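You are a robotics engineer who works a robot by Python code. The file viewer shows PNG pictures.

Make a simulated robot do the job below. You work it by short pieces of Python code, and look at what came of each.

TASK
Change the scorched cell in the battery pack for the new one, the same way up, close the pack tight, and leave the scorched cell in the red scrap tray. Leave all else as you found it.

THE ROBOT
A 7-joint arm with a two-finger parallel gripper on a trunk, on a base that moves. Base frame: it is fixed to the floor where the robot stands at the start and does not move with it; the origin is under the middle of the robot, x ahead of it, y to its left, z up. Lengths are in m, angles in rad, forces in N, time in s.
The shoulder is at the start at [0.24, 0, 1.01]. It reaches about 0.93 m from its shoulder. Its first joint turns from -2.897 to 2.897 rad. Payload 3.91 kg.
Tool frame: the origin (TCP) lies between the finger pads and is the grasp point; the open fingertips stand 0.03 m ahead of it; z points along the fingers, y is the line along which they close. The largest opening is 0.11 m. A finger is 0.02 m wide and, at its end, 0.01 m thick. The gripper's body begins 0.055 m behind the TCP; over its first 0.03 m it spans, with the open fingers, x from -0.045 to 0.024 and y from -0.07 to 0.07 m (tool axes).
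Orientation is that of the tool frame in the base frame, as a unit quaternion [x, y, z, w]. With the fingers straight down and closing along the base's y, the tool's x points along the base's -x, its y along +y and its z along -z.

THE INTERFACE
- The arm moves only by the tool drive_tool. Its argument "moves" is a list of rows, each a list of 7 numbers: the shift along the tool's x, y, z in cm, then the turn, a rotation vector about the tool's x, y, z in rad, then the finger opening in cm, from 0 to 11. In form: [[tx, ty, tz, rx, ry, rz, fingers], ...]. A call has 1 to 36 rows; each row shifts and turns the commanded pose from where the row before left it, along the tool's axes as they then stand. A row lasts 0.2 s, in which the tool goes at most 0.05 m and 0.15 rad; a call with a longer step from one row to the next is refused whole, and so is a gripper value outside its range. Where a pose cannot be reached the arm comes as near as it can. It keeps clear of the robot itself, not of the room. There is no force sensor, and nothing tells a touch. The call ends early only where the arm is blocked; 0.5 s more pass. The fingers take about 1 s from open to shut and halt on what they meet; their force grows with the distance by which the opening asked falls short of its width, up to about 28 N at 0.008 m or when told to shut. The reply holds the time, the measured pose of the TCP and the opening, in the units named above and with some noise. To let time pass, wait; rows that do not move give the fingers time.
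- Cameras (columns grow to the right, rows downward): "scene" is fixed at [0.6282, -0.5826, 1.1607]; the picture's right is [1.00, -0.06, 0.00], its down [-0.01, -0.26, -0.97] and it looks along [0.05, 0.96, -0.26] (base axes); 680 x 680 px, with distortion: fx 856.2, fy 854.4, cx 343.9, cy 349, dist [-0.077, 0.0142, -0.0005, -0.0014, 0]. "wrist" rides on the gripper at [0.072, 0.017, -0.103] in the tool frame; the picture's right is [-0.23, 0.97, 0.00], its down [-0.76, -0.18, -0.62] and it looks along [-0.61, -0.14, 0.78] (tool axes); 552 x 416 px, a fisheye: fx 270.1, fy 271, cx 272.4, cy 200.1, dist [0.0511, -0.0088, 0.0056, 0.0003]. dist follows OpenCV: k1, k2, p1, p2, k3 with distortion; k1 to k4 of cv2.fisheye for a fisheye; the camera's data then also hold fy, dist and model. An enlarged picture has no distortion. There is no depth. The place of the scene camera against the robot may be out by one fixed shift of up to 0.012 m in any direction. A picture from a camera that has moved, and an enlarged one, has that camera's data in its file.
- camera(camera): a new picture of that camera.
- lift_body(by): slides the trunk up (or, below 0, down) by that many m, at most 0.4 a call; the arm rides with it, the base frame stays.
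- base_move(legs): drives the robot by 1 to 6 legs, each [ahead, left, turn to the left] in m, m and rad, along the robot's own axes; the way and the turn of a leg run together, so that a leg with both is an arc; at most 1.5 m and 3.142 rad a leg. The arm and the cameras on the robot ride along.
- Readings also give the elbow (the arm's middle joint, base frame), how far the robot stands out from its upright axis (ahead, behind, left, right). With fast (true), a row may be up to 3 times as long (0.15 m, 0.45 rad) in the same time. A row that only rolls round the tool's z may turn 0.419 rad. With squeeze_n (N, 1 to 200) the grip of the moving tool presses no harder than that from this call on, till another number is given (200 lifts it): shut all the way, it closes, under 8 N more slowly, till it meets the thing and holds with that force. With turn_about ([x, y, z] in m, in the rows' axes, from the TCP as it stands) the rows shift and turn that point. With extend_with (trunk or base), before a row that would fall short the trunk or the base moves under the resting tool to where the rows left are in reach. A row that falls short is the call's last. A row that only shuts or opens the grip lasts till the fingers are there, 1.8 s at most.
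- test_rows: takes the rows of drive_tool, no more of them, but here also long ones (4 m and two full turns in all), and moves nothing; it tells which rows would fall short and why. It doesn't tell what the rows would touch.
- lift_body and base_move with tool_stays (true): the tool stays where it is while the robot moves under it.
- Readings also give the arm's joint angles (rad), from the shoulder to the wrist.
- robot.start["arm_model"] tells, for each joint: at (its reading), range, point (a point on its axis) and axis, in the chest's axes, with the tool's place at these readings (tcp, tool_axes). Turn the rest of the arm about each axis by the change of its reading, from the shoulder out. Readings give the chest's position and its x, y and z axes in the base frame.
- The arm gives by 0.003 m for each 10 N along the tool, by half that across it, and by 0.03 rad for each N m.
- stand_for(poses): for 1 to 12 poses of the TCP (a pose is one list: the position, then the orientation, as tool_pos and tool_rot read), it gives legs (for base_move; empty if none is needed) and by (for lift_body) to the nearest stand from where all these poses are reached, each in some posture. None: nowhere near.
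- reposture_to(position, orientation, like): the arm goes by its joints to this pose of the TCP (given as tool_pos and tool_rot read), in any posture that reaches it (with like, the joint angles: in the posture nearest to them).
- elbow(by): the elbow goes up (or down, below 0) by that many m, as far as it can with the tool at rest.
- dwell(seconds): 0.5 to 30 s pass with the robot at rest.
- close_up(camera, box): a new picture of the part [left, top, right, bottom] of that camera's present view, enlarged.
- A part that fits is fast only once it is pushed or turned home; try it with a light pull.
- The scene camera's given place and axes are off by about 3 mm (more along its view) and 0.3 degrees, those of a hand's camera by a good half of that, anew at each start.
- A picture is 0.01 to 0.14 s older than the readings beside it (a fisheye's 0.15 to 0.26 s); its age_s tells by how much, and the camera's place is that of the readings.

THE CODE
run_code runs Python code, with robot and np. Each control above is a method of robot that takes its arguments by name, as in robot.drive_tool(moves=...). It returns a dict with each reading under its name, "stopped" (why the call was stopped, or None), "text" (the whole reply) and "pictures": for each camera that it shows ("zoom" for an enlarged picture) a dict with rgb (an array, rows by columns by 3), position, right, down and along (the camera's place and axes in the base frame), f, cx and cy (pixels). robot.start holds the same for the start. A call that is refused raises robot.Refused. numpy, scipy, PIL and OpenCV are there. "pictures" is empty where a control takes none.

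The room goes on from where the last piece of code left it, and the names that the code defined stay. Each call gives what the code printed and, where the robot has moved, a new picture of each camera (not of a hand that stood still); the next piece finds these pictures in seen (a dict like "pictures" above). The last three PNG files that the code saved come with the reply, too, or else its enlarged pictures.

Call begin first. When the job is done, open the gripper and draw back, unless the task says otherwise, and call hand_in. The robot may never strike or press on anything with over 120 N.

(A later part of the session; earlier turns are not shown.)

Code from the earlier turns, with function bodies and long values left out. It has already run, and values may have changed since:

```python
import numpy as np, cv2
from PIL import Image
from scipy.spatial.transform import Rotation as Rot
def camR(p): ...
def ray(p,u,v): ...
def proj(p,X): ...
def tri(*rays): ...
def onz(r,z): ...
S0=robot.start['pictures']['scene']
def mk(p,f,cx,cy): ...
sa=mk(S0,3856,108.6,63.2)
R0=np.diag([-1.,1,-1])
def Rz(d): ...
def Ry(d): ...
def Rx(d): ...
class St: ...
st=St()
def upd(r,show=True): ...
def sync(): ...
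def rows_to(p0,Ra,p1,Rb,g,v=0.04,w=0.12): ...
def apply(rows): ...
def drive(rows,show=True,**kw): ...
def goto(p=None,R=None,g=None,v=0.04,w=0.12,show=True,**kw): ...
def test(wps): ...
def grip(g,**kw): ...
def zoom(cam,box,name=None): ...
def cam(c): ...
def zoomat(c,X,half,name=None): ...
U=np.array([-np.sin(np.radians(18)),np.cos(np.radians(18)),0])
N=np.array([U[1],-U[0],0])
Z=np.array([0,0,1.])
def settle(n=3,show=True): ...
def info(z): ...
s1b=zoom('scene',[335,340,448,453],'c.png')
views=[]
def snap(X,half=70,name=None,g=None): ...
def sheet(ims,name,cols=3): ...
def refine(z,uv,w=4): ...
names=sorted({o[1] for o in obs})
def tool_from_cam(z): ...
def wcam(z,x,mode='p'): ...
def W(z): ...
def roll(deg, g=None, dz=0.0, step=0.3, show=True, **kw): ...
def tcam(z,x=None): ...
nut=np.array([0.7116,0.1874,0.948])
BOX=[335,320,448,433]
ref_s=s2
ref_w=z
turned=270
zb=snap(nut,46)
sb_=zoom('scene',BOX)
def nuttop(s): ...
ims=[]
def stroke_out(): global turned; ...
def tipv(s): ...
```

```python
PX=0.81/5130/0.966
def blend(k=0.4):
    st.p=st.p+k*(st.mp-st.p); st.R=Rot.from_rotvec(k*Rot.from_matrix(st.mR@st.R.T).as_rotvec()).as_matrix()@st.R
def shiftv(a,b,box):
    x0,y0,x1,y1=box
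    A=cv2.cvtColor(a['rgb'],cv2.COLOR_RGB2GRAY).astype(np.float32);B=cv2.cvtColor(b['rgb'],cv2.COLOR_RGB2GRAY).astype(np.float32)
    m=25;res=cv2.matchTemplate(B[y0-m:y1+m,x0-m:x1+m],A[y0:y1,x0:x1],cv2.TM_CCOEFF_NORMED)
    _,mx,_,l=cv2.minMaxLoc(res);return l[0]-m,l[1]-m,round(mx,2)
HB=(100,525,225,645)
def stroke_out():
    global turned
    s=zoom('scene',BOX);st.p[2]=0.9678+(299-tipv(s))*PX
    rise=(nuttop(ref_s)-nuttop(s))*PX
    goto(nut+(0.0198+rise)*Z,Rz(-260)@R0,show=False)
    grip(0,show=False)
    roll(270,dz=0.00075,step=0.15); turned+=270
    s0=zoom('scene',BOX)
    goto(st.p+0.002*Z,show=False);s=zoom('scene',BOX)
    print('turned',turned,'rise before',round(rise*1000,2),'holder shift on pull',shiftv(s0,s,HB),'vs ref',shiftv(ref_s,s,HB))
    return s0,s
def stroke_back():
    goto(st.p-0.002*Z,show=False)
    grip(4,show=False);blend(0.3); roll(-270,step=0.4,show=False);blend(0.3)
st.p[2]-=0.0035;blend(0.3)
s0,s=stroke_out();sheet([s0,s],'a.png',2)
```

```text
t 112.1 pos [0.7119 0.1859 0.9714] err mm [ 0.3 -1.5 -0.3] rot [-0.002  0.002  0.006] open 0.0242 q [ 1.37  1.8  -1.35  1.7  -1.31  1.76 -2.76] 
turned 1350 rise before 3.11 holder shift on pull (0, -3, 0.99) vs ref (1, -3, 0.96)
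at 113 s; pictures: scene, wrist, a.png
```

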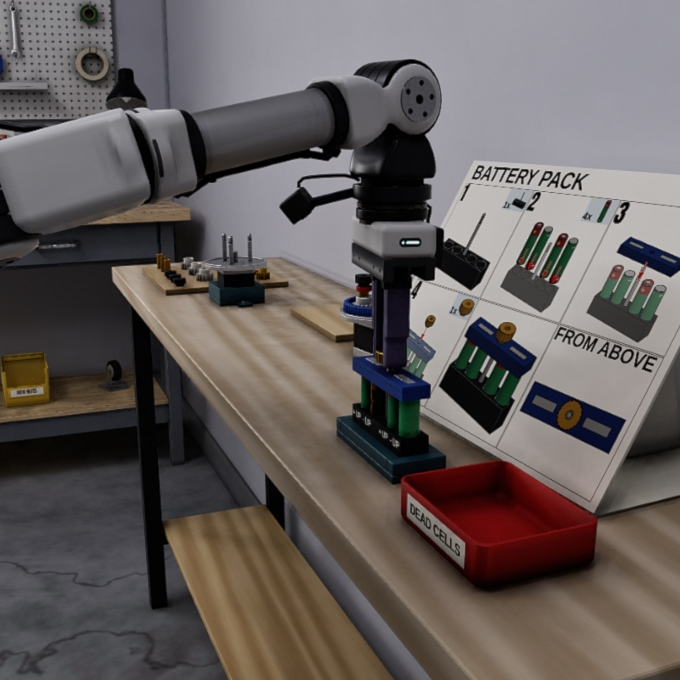

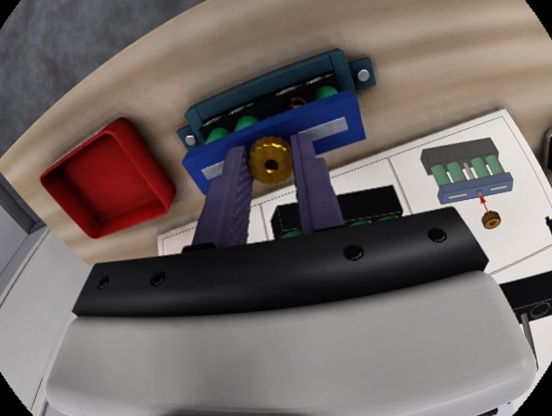

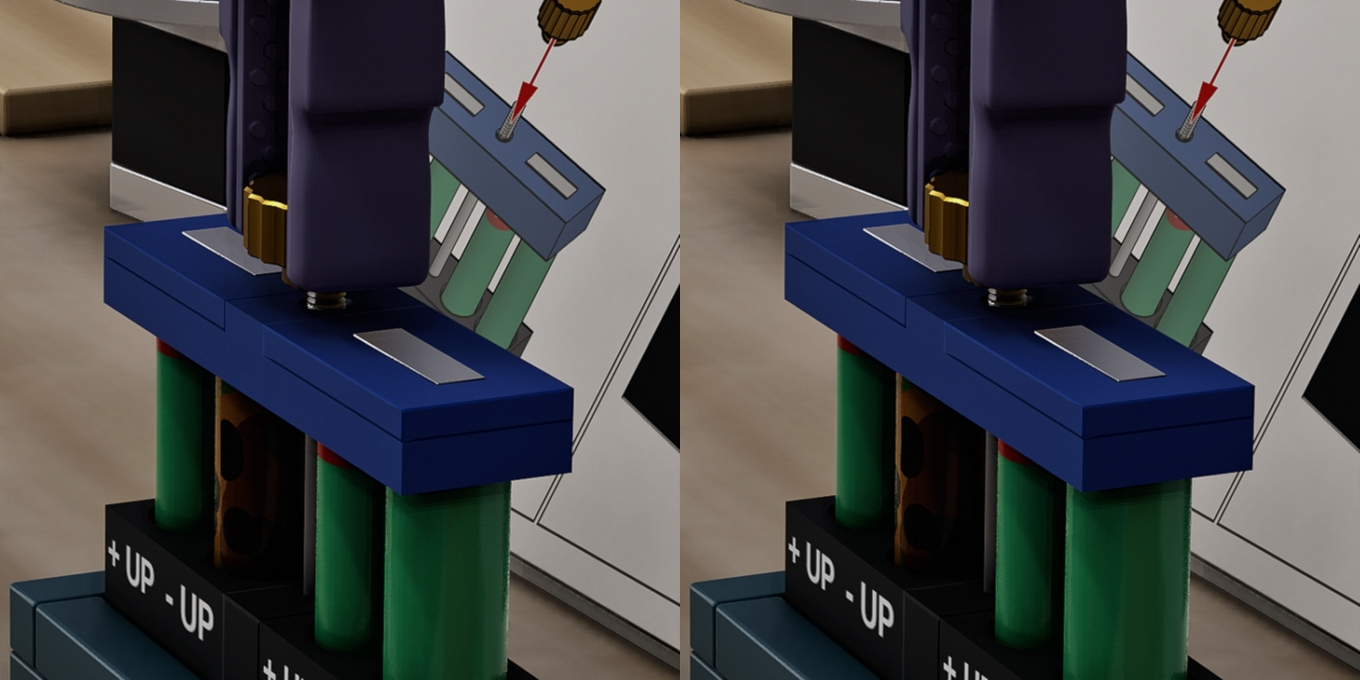

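```python
FB=(300,60,440,285)
for i in range(5):
    stroke_back()
    s0,s=stroke_out()
    h=shiftv(s0,s,HB);fz=shiftv(s0,s,(235,40,430,200));print('finger',fz)
    if fz[1]-h[1]<-5 or h[1]>-1: break
sheet([s0,s],'a.png',2)
```

```text
t 124.6 pos [0.7107 0.1884 0.9713] err mm [-0.9  1.  -1. ] rot [-0.     0.004  0.006] open 0.0246 q [ 1.37  1.8  -1.34  1.7  -1.31  1.77 -2.76] 
turned 1620 rise before 3.76 holder shift on pull (0, 0, 0.99) vs ref (1, -1, 0.98)
finger (1, -10, 1.0)
at 125 s; pictures: scene, wrist, a.png
```

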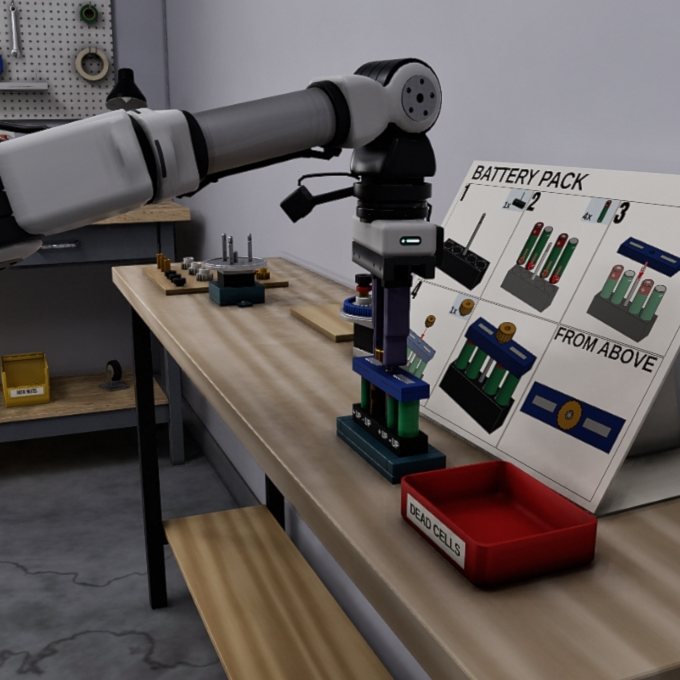

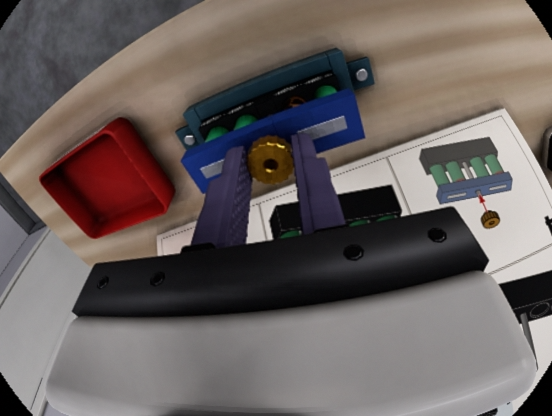

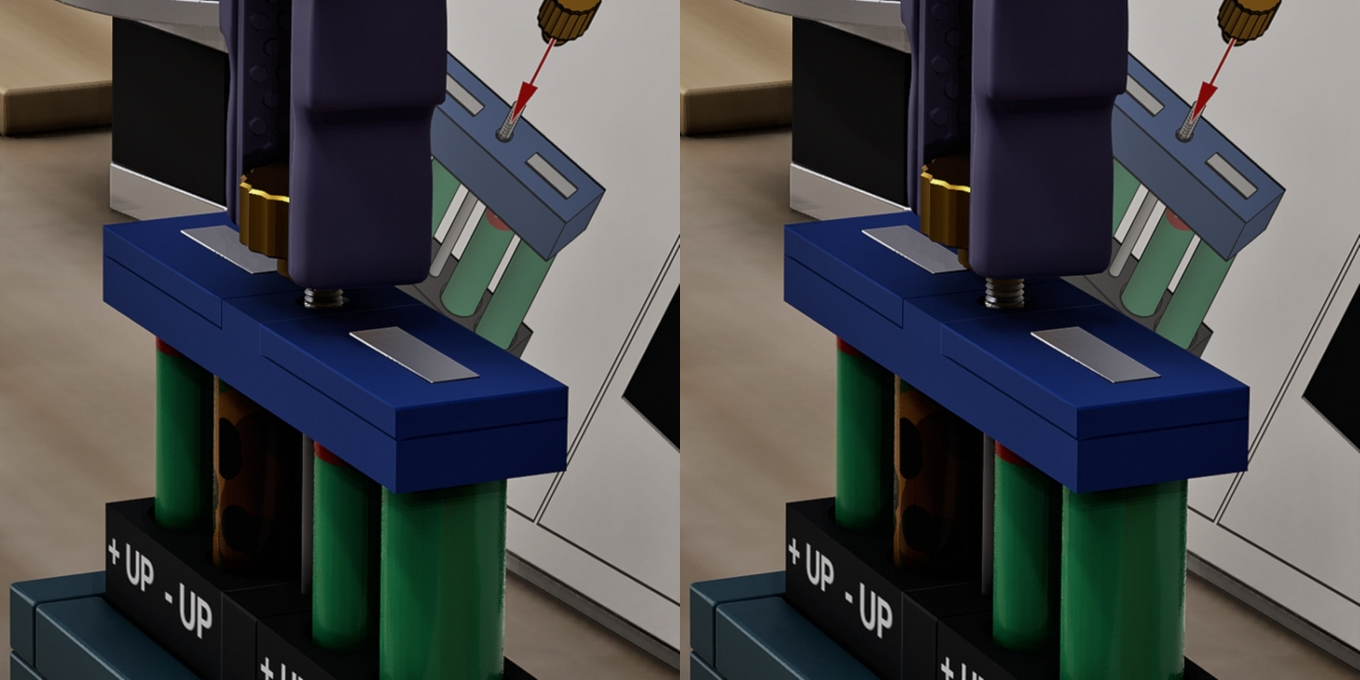

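```python
goto(st.p+0.004*Z,v=0.002);s1_=zoom('scene',BOX);print(shiftv(ref_s,s1_,HB))
goto(st.p+0.012*Z,v=0.003);s2_=zoom('scene',[335,310,448,423])
z=snap(st.p-0.025*Z,46)
sheet([s1_,s2_,z],'a.png',3)
```

```text
t 125.7 pos [0.7126 0.1885 0.9777] err mm [ 1.   1.1 -0.6] rot [-0.002  0.002  0.006] open 0.0246 q [ 1.36  1.81 -1.33  1.69 -1.3   1.77 -2.76] 
(1, -1, 0.99)
t 126.8 pos [0.7111 0.1887 0.9901] err mm [-0.5  1.3 -0.2] rot [-0.002  0.002  0.006] open 0.0 q [ 1.36  1.82 -1.32  1.68 -1.28  1.79 -2.76]
at 128 s; pictures: scene, wrist
```

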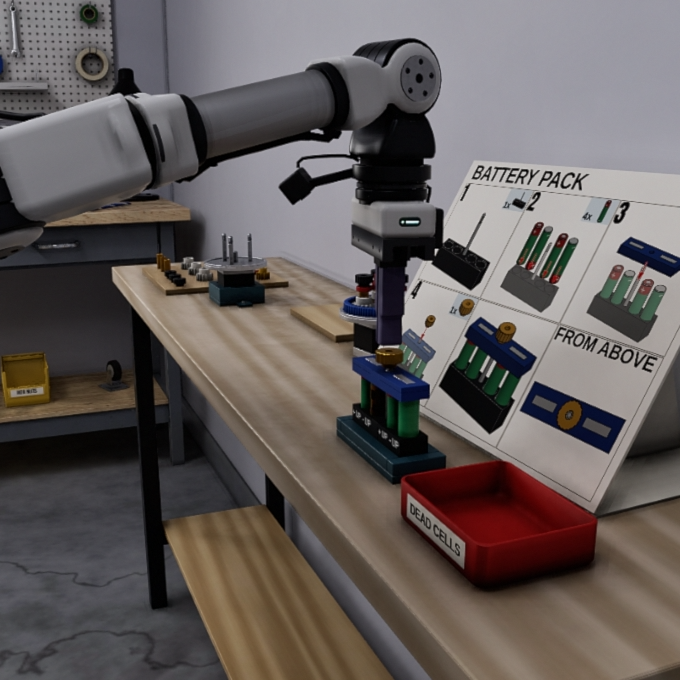

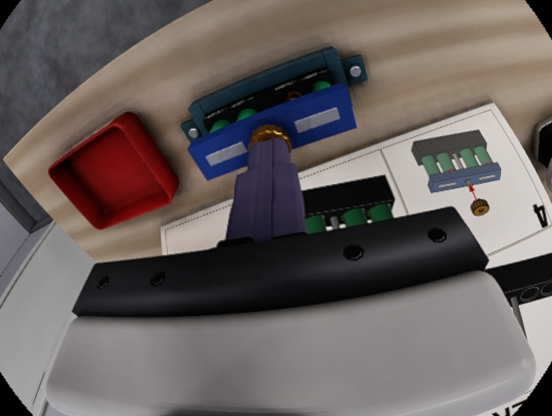

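```python
Image.fromarray(s1_['rgb']).save('b.png')
s3=zoom('scene',BOX,'c.png');print(nuttop(s3),(nuttop(ref_s)-nuttop(s3))*PX,shiftv(ref_s,s3,HB))
Image.fromarray(z['rgb']).save('d.png')
```

```text
167 0.004086302713305002 (1, -1, 0.98)
at 128 s; pictures: b.png, c.png, d.png
```

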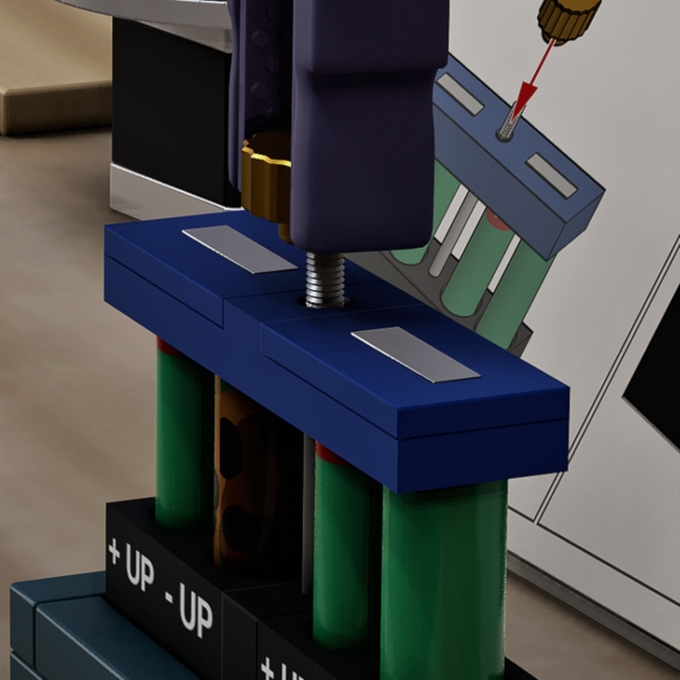

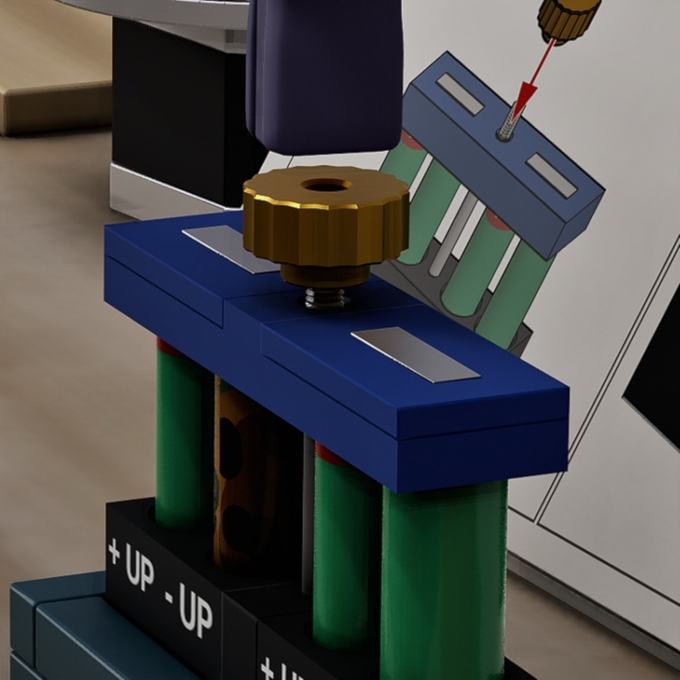

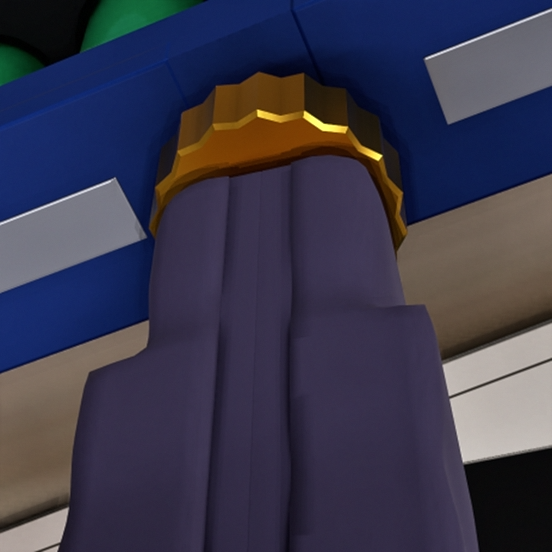

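```python
grip(4);blend(0.3)
goto(nut+0.042*Z,Rz(-80)@R0);blend(0.3)
goto(nut+(0.0198+0.003)*Z,v=0.01);blend(0.3)
grip(0)
B2=[345,315,435,405]
ims=[zoom('scene',B2)]
for i in range(5):
    r=goto(st.p+0.002*Z,v=0.002);ims.append(zoom('scene',B2))
    if r['opening']<0.02: break
sheet([cv2.resize(i['rgb'],(500,500),interpolation=cv2.INTER_AREA) for i in ims],'a.png',3)
```

```text
t 128.8 pos [0.7111 0.1887 0.9899] err mm [-0.5  1.3 -0.4] rot [-0.002  0.002  0.006] open 0.0401 q [ 1.36  1.82 -1.32  1.68 -1.28  1.79 -2.76] 
t 132.0 pos [0.7129 0.1876 0.9893] err mm [ 1.3  0.2 -0.7] rot [-0.003  0.005 -0.003] open 0.0401 q [ 1.39  1.96 -1.44  1.68 -1.17  1.66 -1.24] 
t 132.9 pos [0.711  0.1858 0.9711] err mm [-0.6 -1.6  0.3] rot [-0.001  0.005  0.003] open 0.0401 q [ 1.4   1.94 -1.46  1.7  -1.2   1.63 -1.23] 
t 133.6 pos [0.7111 0.1859 0.9708] err mm [-0.3 -1.  -0.1] rot [-0.001  0.004  0.002] open 0.0245 q [ 1.4   1.93 -1.46  1.7  -1.2   1.63 -1.23] 
t 134.0 pos [0.7112 0.186  0.9709] err mm [-0.2 -0.9 -2. ] rot [-0.002  0.002  0.002] open 0.0244 q [ 1.4   1.94 -1.46  1.7  -1.2   1.63 -1.23] 
t 134.7 pos [0.7109 0.1883 0.9765] err mm [-0.5  1.4  1.6] rot [-0.     0.001  0.002] open 0.0244 q [ 1.4   1.94 -1.45  1.7  -1.19  1.64 -1.23] 
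t 135.1 pos [0.7106 0.1868 0.9761] err mm [-0.8 -0.1 -0.8] rot [-0.001  0.004  0.002] open 0.0244 q [ 1.4   1.94 -1.45  1.7  -1.19  1.64 -1.23] 
t 135.6 pos [0.7119 0.1876 0.9799] err mm [0.5 0.7 1. ] rot [-0.001  0.004  0.002] open 0.0244 q [ 1.39  1.94 -1.45  1.7  -1.19  1.64 -1.23] 
t 136.1 pos [0.7107 0.1882 0.9821] err mm [-0.7  1.3  1.2] rot [-0.001  0.004  0.002] open 0.0244 q [ 1.4   1.95 -1.45  1.7  -1.18  1.64 -1.23]
at 136 s; pictures: scene, wrist, a.png
```

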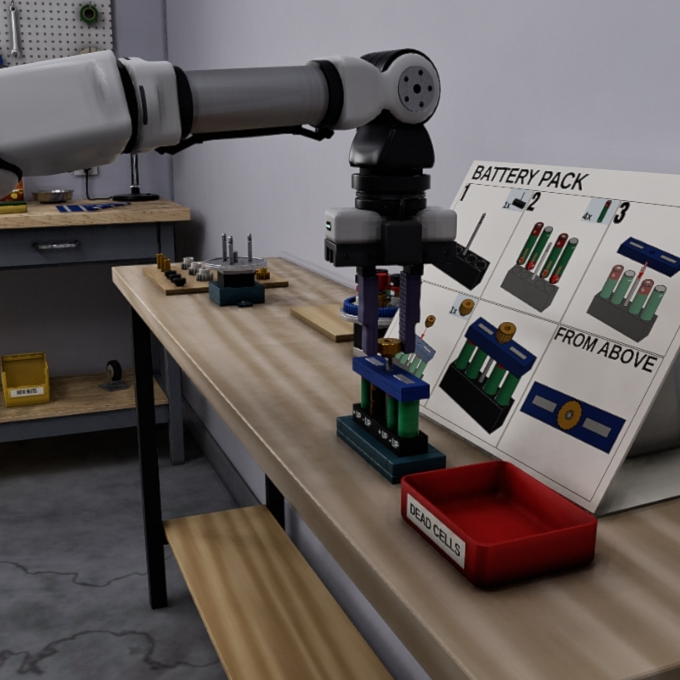

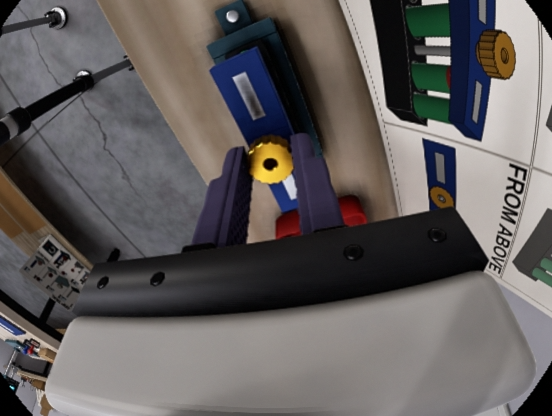

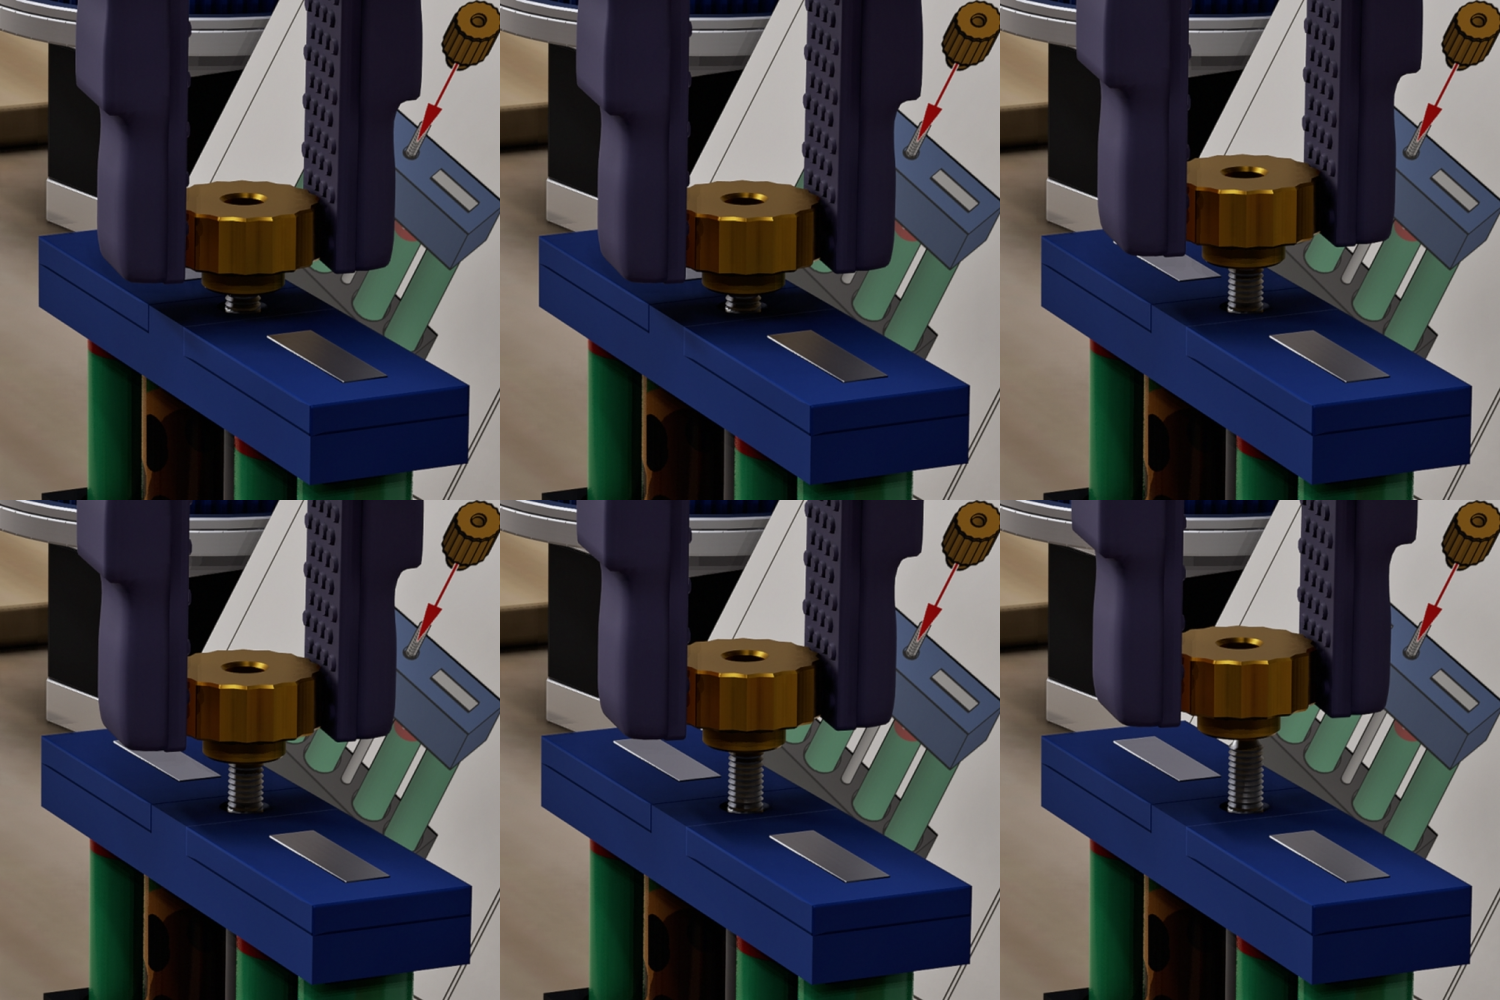

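```python
goto(st.p+0.003*Z,v=0.002)
nut_exit=(st.p.copy(),st.R.copy());z_exit=snap(st.p-0.025*Z,60);s_exit=zoom('scene',B2)
goto(st.p+0.012*Z,v=0.004)
# scene camera shift from the nut top
o,d=ray(s1b,325,91);e=nut-o;sh=e-d*(e@d);print('scene shift',sh*1000)
def S(z):
    o=dict(z);o['position']=np.array(z['position'])+sh;return o
def onvert(r,P):
    o,d=r;t=((P-o)[:2]@d[:2])/(d[:2]@d[:2]);return o+d*t
c,_=tri(ray(S(sa),331,586),ray(W(views[0]),74,162));print(c,_)
print('nest bottom',onvert(ray(S(sa),331,677),c))
sb=zoom('scene',[280,280,393,393],'a.png');print(info(sb))
Image.fromarray(z_exit['rgb']).save('b.png')
```

```text
t 136.9 pos [0.7105 0.1878 0.9841] err mm [-0.9  0.9  0.2] rot [-0.001  0.004  0.002] open 0.0244 q [ 1.39  1.95 -1.44  1.69 -1.18  1.65 -1.23] 
t 138.9 pos [0.7119 0.1886 0.9964] err mm [0.5 1.7 0.5] rot [-0.     0.001  0.002] open 0.0244 q [ 1.39  1.96 -1.43  1.67 -1.17  1.67 -1.24] 
scene shift [-1.708  -0.1261 -1.1462]
[0.7086 0.1167 0.8668] [0.0002 0.0002]
nest bottom [0.7091 0.1166 0.8477]
{'f': 5134.5, 'cx': 384.2, 'cy': 415.0}
at 139 s; pictures: scene, wrist, a.png, b.png
```

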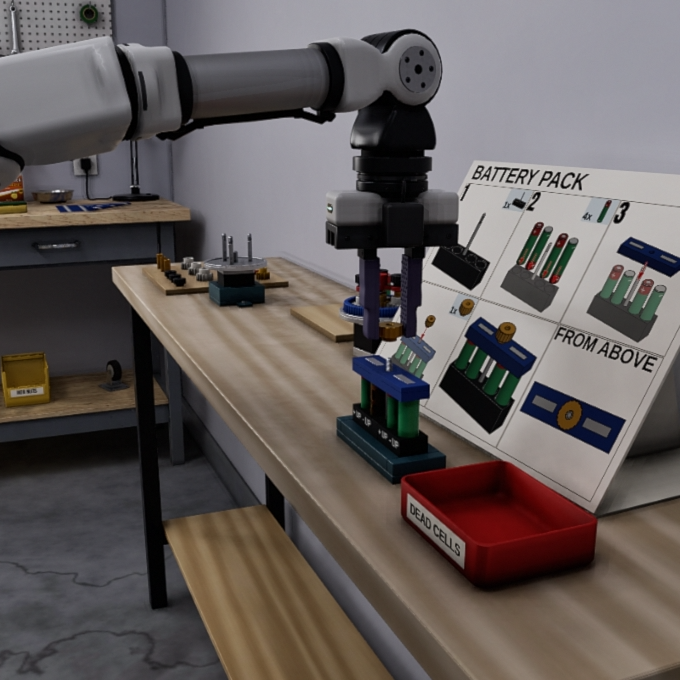

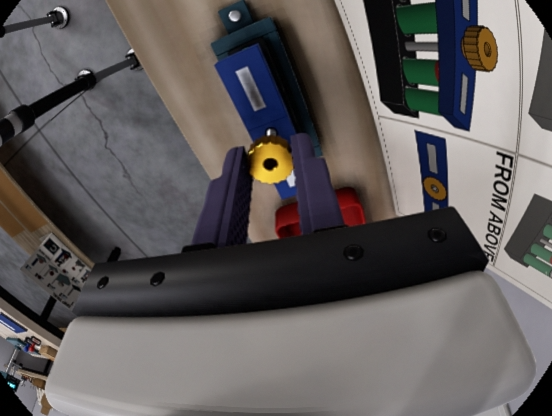

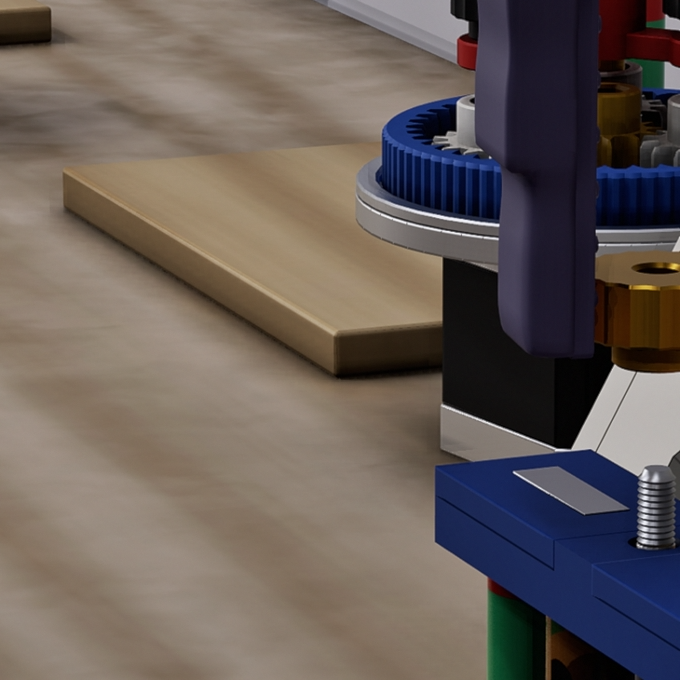

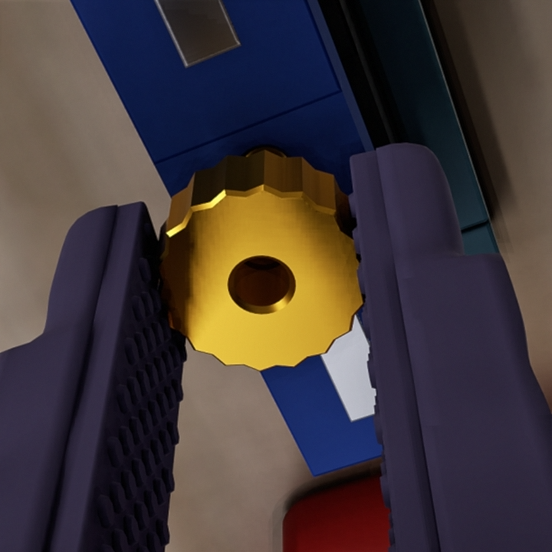

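```python
TZ=0.849
pk=np.array([nut[0],nut[1],0])
nutspot=pk+0.27*U-0.02*N
goto(pk+0.10*U-0.01*N+0.997*Z,v=0.02)
goto(nutspot+0.93*Z,v=0.02);blend(0.3)
goto(nutspot+0.888*Z,v=0.01);blend(0.3)
def sbox(X,half=45):
    u,v=proj(S(S0),X);return [round(u-half),round(v-half),round(u+half),round(v+half)]
B3=sbox(nutspot+0.865*Z,40)
ims=[zoom('scene',B3)]
for i in range(4):
    r=goto(st.p-0.002*Z,v=0.002);ims.append(zoom('scene',B3));print(shiftv(ims[-2],ims[-1],(200,200,480,420)))
def small(ims,n=500): return [cv2.resize(i['rgb'] if isinstance(i,dict) else i,(n,n),interpolation=cv2.INTER_AREA) for i in ims]
sheet(small(ims),'a.png',3)
```

```text
t 140.5 pos [0.6727 0.2814 0.9972] err mm [1.5 2.  0.2] rot [ 0.004 -0.    -0.   ] open 0.0244 q [ 1.34  1.96 -1.33  1.88 -1.12  1.66 -0.96] 
t 143.0 pos [0.6087 0.438  0.9307] err mm [-0.4 -0.   0.7] rot [ 0.004 -0.    -0.   ] open 0.0244 q [ 1.06  1.89 -1.38  2.14 -1.2   1.55 -0.46] 
t 144.4 pos [0.6097 0.44   0.8896] err mm [0.6 2.  1.6] rot [ 0.003 -0.    -0.   ] open 0.0244 q [ 1.04  1.85 -1.48  2.18 -1.28  1.49 -0.43] 
t 144.9 pos [0.6097 0.4411 0.8882] err mm [0.4 2.5 1.7] rot [ 0.002 -0.    -0.   ] open 0.0244 q [ 1.04  1.84 -1.48  2.18 -1.29  1.48 -0.43] 
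(1, 16, 0.98)
t 145.5 pos [0.6091 0.4408 0.8844] err mm [-0.2  2.2 -0.1] rot [0.003 0.001 0.001] open 0.0244 q [ 1.04  1.84 -1.48  2.18 -1.3   1.48 -0.43] 
(0, 18, 0.98)
t 145.9 pos [0.6099 0.4398 0.8838] err mm [0.6 1.2 1.3] rot [ 0.003 -0.001 -0.   ] open 0.0244 q [ 1.04  1.84 -1.49  2.18 -1.3   1.48 -0.43] 
(0, 7, 1.0)
t 146.3 pos [0.6098 0.4395 0.8838] err mm [0.5 0.9 3.3] rot [ 0.005 -0.003 -0.   ] open 0.0244 q [ 1.04  1.84 -1.49  2.18 -1.3   1.48 -0.43] 
(-1, 1, 1.0)
at 146 s; pictures: scene, wrist, a.png
```

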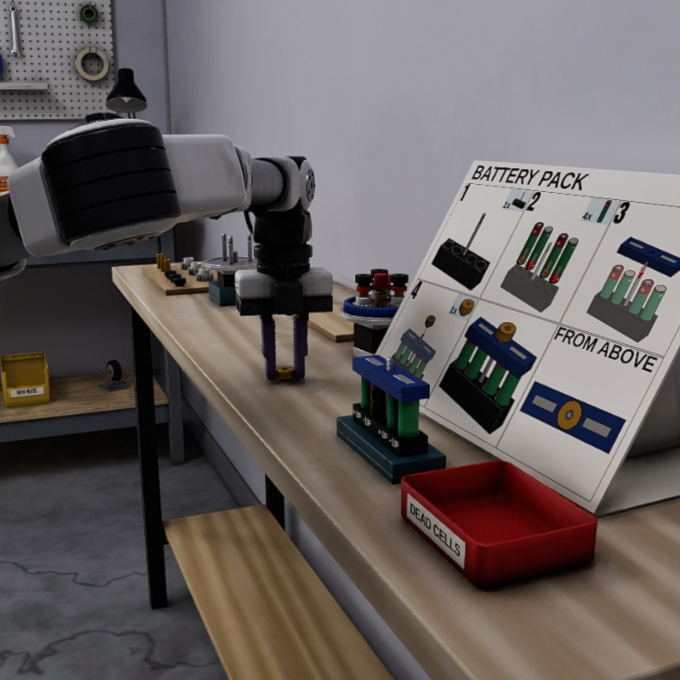

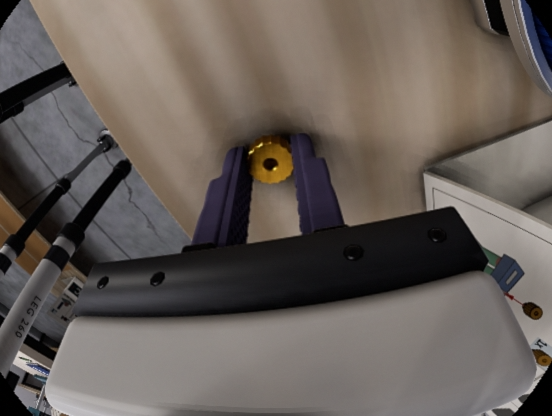

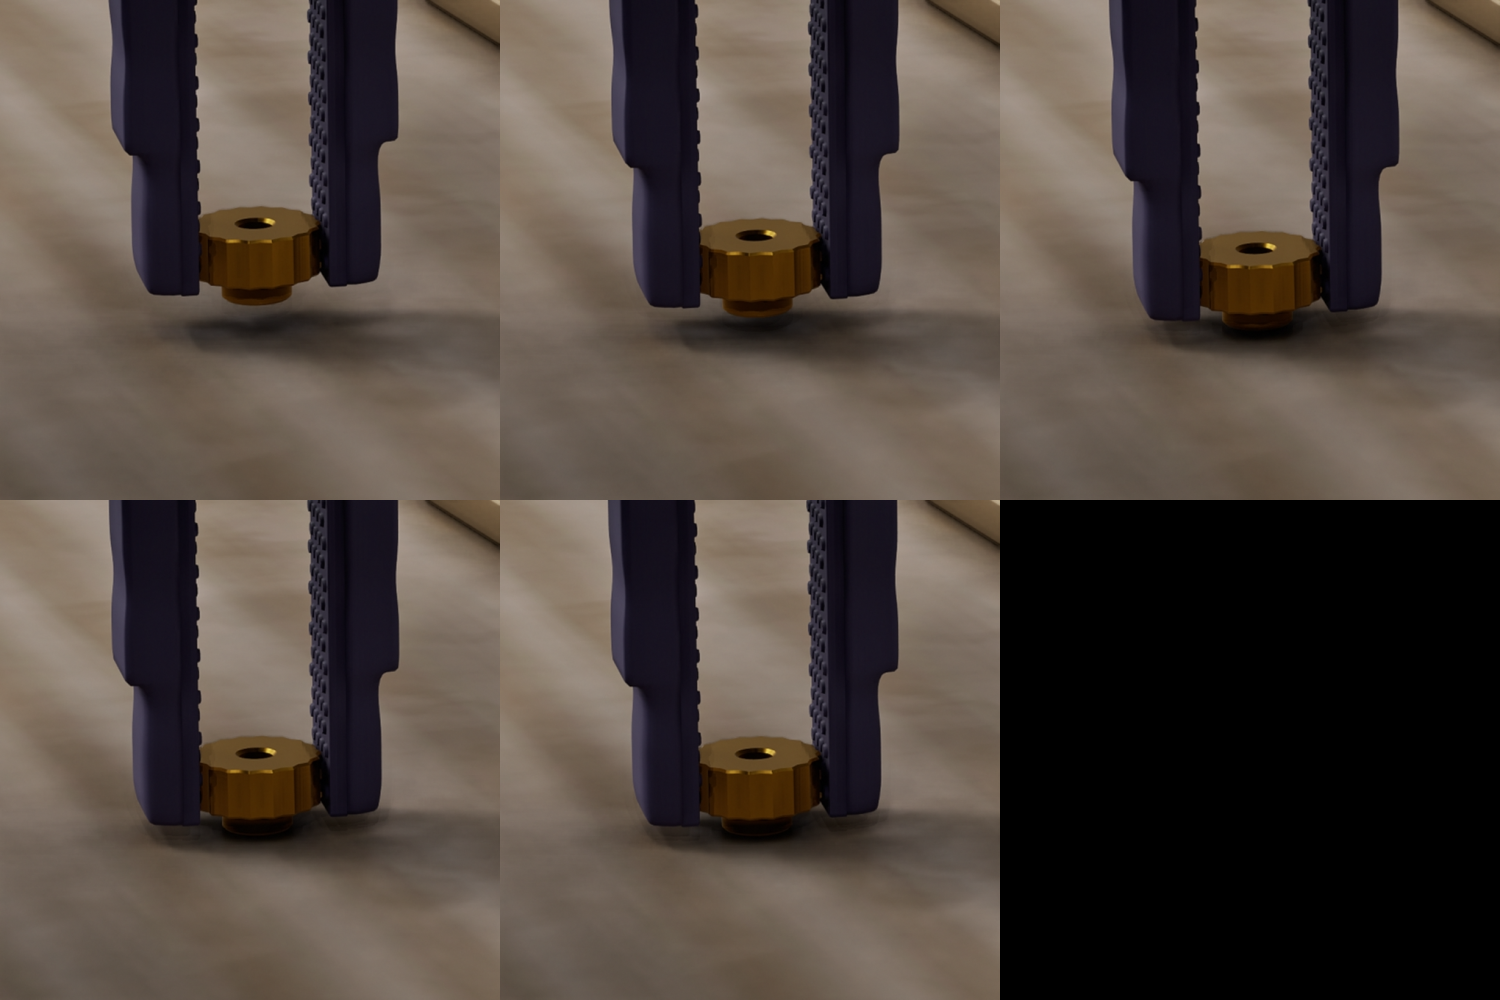

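```python
TZ=0.850
goto(st.p+0.0024*Z);settle(1);nut_park=(st.ap.copy(),st.R.copy());s_nutpark=zoom('scene',B3);w_nutpark=snap(st.p-0.025*Z,60)
grip(4.5);blend(0.5)
goto(st.p+0.05*Z,v=0.02);blend(0.4)
a=zoom('scene',B3)
goto(nutspot+1.0*Z);blend(0.3)
# pack direction from the fitted strips
Xs=dict(zip(names,s.x[6:].reshape(-1,3))) if hasattr(s,'x') else None
dU=np.array([0.6926+0.6999-0.7236-0.7312,0.2301+0.2329-0.1427-0.1455,0]);dU/=np.linalg.norm(dU);PA=np.degrees(np.arctan2(-dU[0],dU[1]));print('pack angle',PA)
PU=dU;PN=np.array([PU[1],-PU[0],0])
RP=Rz(PA-90)@R0
goto(pk+0.995*Z,RP,g=5);blend(0.3)
z=snap(pk+0.934*Z,92,'b.png');b=zoom('scene',[335,320,448,433]);print(info(z))
sheet([a,b],'a.png',2)
```

```text
t 146.8 pos [0.6098 0.4393 0.8838] err mm [0.5 0.7 0.9] rot [0.005 0.    0.001] open 0.0244 q [ 1.04  1.84 -1.49  2.18 -1.3   1.48 -0.43] 
avg [0.6099 0.4392 0.8841] err [0.59 0.6  1.22] sd [0. 0. 0.] rot [ 0.0062 -0.0011 -0.0002] open 0.0244
t 149.1 pos [0.6101 0.4405 0.8833] err mm [0.8 1.9 0.4] rot [-0.004 -0.001 -0.   ] open 0.0453 q [ 1.04  1.84 -1.49  2.18 -1.3   1.48 -0.43] 
t 150.2 pos [0.61   0.4371 0.9323] err mm [ 0.3 -2.5 -0.8] rot [-0.002 -0.    -0.   ] open 0.0453 q [ 1.06  1.9  -1.38  2.14 -1.2   1.55 -0.46] 
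t 151.1 pos [0.6062 0.4386 1.0005] err mm [-2.9  0.6  0.5] rot [ 0.    -0.001 -0.   ] open 0.0453 q [ 1.06  1.96 -1.25  2.06 -1.07  1.65 -0.48] 
pack angle 19.616439642028357
t 152.9 pos [0.7122 0.1883 0.9941] err mm [ 0.6  0.9 -0.9] rot [0.003 0.005 0.   ] open 0.0502 q [ 1.36  1.85 -1.33  1.66 -1.26  1.77 -1.37] 
{'f': 704.0, 'cx': 287.2, 'cy': 475.3}
at 154 s; pictures: scene, wrist, b.png, a.png
```

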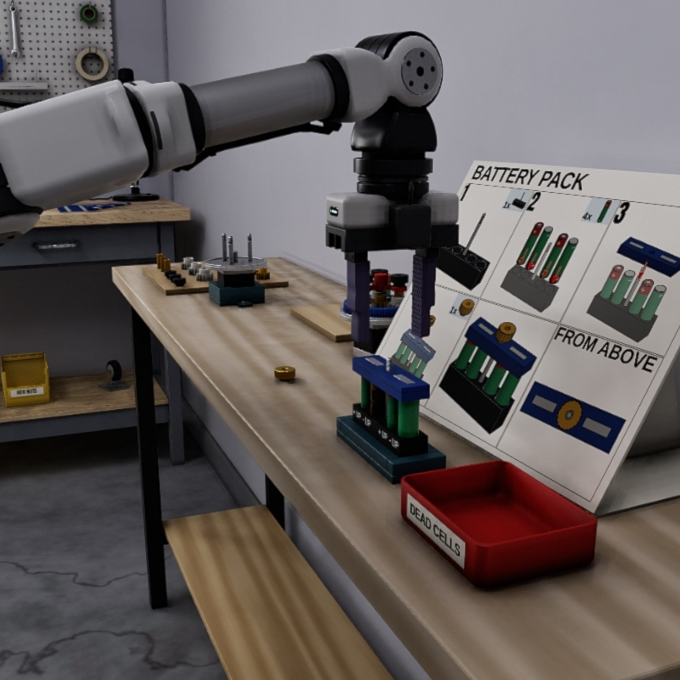

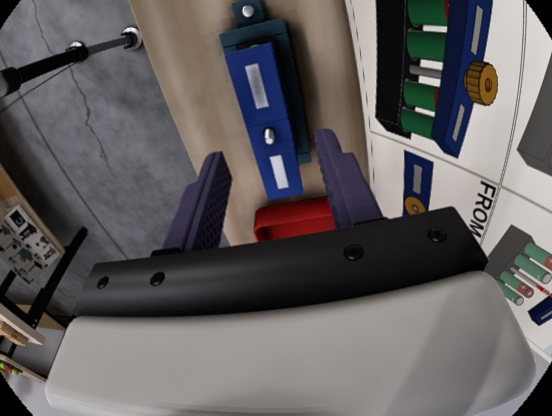

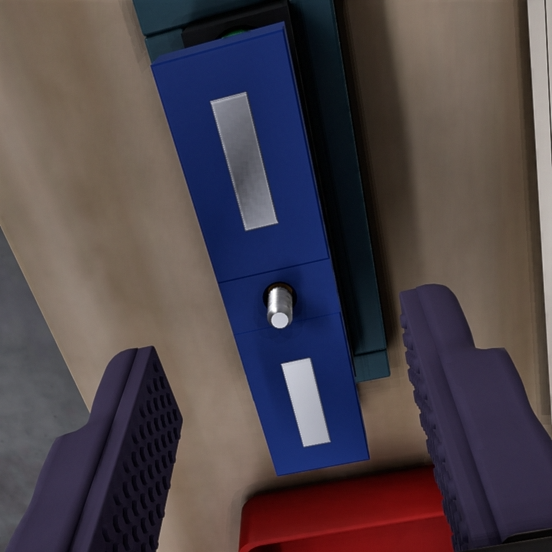

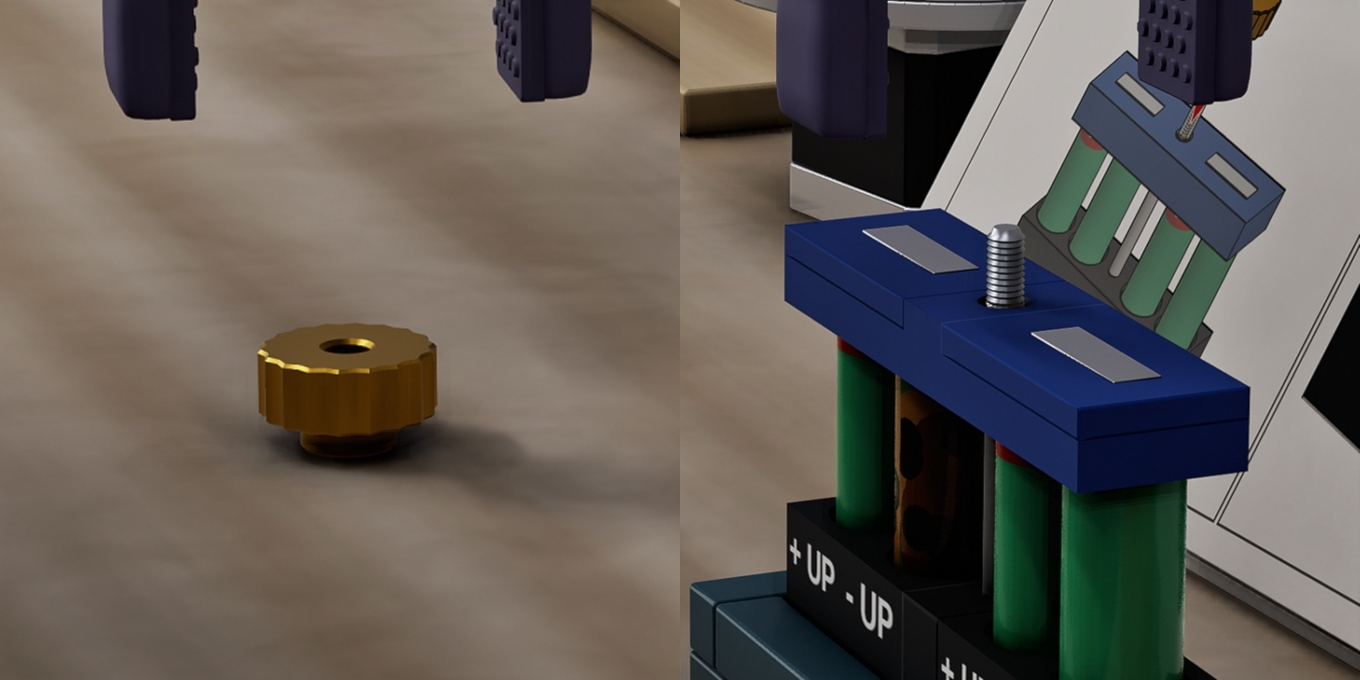

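```python
def tpts(z,pts,zt): return np.array([onz(ray(tcam(z),*uv),zt) for uv in pts])
Bc=tpts(z,[(211,100),(246,92),(278,224),(245,231)],0.0605).mean(0);Ac=tpts(z,[(281,364),(310,358),(331,442),(303,447)],0.0605).mean(0)
print(Bc,Ac,(Bc+Ac)/2,np.degrees(np.arctan2((Bc-Ac)[1],(Bc-Ac)[0])))
for uv in[(239,162),(306,403),(280,297)]: print(onz(ray(W(z),*uv),0.934))
goto(pk+0.9525*Z,RP,g=4.5,v=0.01);blend(0.3)
z=snap(pk+0.934*Z,92,'b.png');b=zoom('scene',BOX,'a.png')
```

```text
[ 0.0317 -0.0019  0.0605] [-0.0331 -0.0012  0.0605] [-0.0007 -0.0015  0.0605] -0.6136616882334154
[0.6993 0.2189 0.934 ]
[0.7228 0.1579 0.934 ]
[0.712  0.1882 0.934 ]
t 155.4 pos [0.7112 0.1879 0.9522] err mm [-0.4  0.5 -0.3] rot [ 0.003  0.    -0.004] open 0.0454 q [ 1.38  1.8  -1.38  1.73 -1.31  1.72 -1.35]
at 156 s; pictures: scene, wrist, b.png, a.png
```

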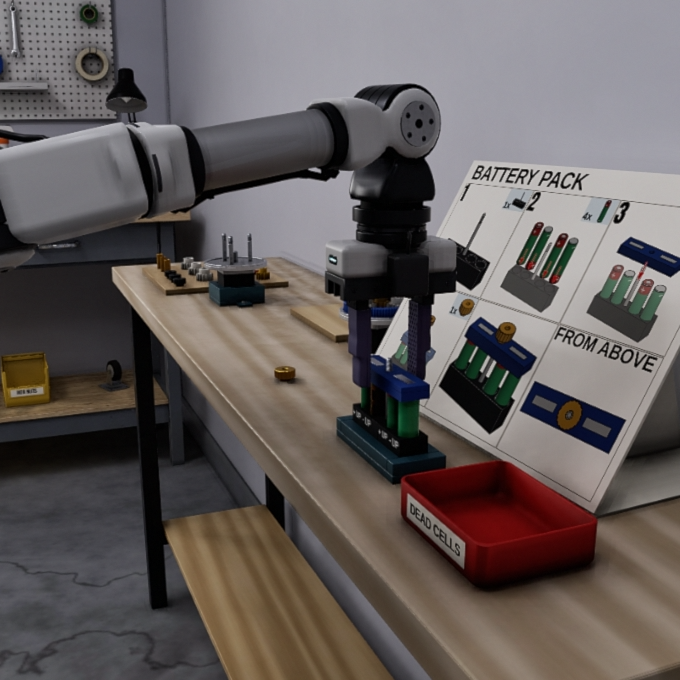

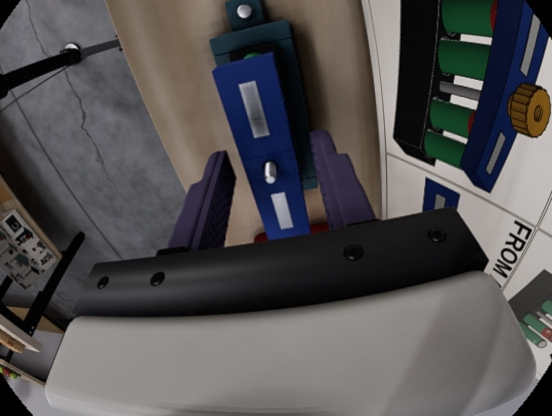

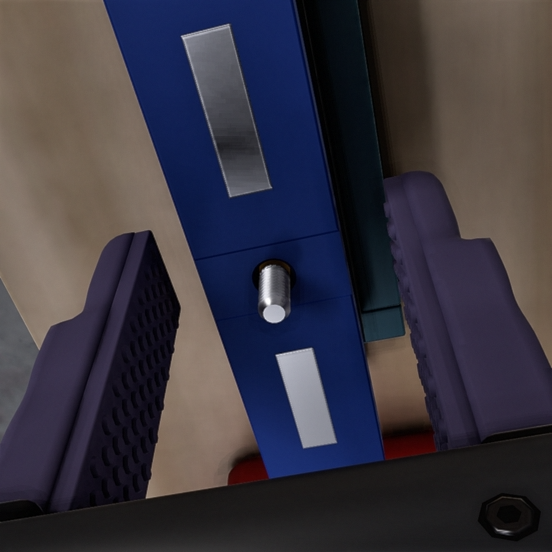

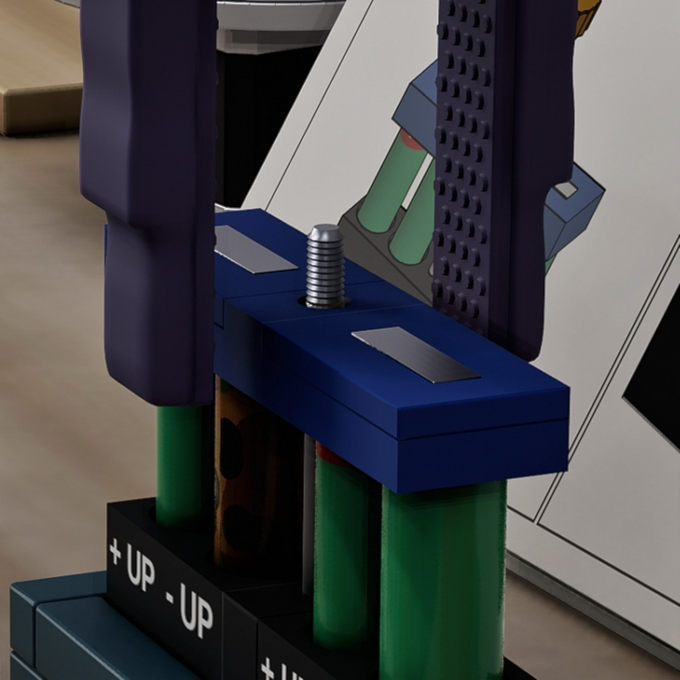

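```python
s_lid0=b
grip(0);w_lidseat=snap(pk+0.934*Z,110);s_lidseat=zoom('scene',BOX);lid_seat=(st.mp.copy(),st.p.copy(),st.R.copy())
ims=[s_lidseat];lid_refs=[]
for dz in (0.003,0.004,0.006,0.008,0.007):
    r=goto(st.p+dz*Z,v=0.002);s=zoom('scene',BOX);ims.append(s);print(shiftv(ref_s,s,HB))
    lid_refs.append((st.p.copy(),s,zoom('wrist',[160,0,380,220])))
    if r['opening']<0.02 or shiftv(ref_s,s,HB)[1]<-8: break
sheet(small(ims),'a.png',3)
```

```text
t 157.4 pos [0.711  0.1878 0.9524] err mm [-0.5  0.3 -0. ] rot [ 0.001 -0.004 -0.003] open 0.0273 q [ 1.38  1.8  -1.38  1.73 -1.32  1.71 -1.35] 
t 159.3 pos [0.7135 0.1884 0.9545] err mm [ 2.   0.9 -0.9] rot [ 0.001 -0.004 -0.003] open 0.0273 q [ 1.38  1.8  -1.38  1.73 -1.31  1.71 -1.35] 
(2, -3, 0.99)
t 160.0 pos [0.7125 0.1896 0.959 ] err mm [ 1.   2.1 -0.4] rot [ 0.001 -0.004 -0.003] open 0.0273 q [ 1.38  1.8  -1.37  1.72 -1.31  1.72 -1.35] 
(3, -4, 0.99)
t 160.9 pos [0.7127 0.1886 0.9654] err mm [ 1.2  1.1 -0. ] rot [ 0.001 -0.004 -0.003] open 0.0273 q [ 1.38  1.81 -1.36  1.71 -1.3   1.73 -1.35] 
(2, -3, 0.98)
t 162.0 pos [0.7139 0.1875 0.9731] err mm [ 2.4 -0.  -0.3] rot [ 0.001 -0.004 -0.003] open 0.0273 q [ 1.38  1.82 -1.36  1.7  -1.29  1.74 -1.35] 
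(2, -2, 0.97)
t 163.1 pos [0.7119 0.189  0.9797] err mm [ 0.4  1.5 -0.7] rot [ 0.001 -0.004 -0.003] open 0.0273 q [ 1.38  1.83 -1.35  1.7  -1.28  1.74 -1.35] 
(1, -1, 0.99)
at 163 s; pictures: scene, wrist, a.png
```

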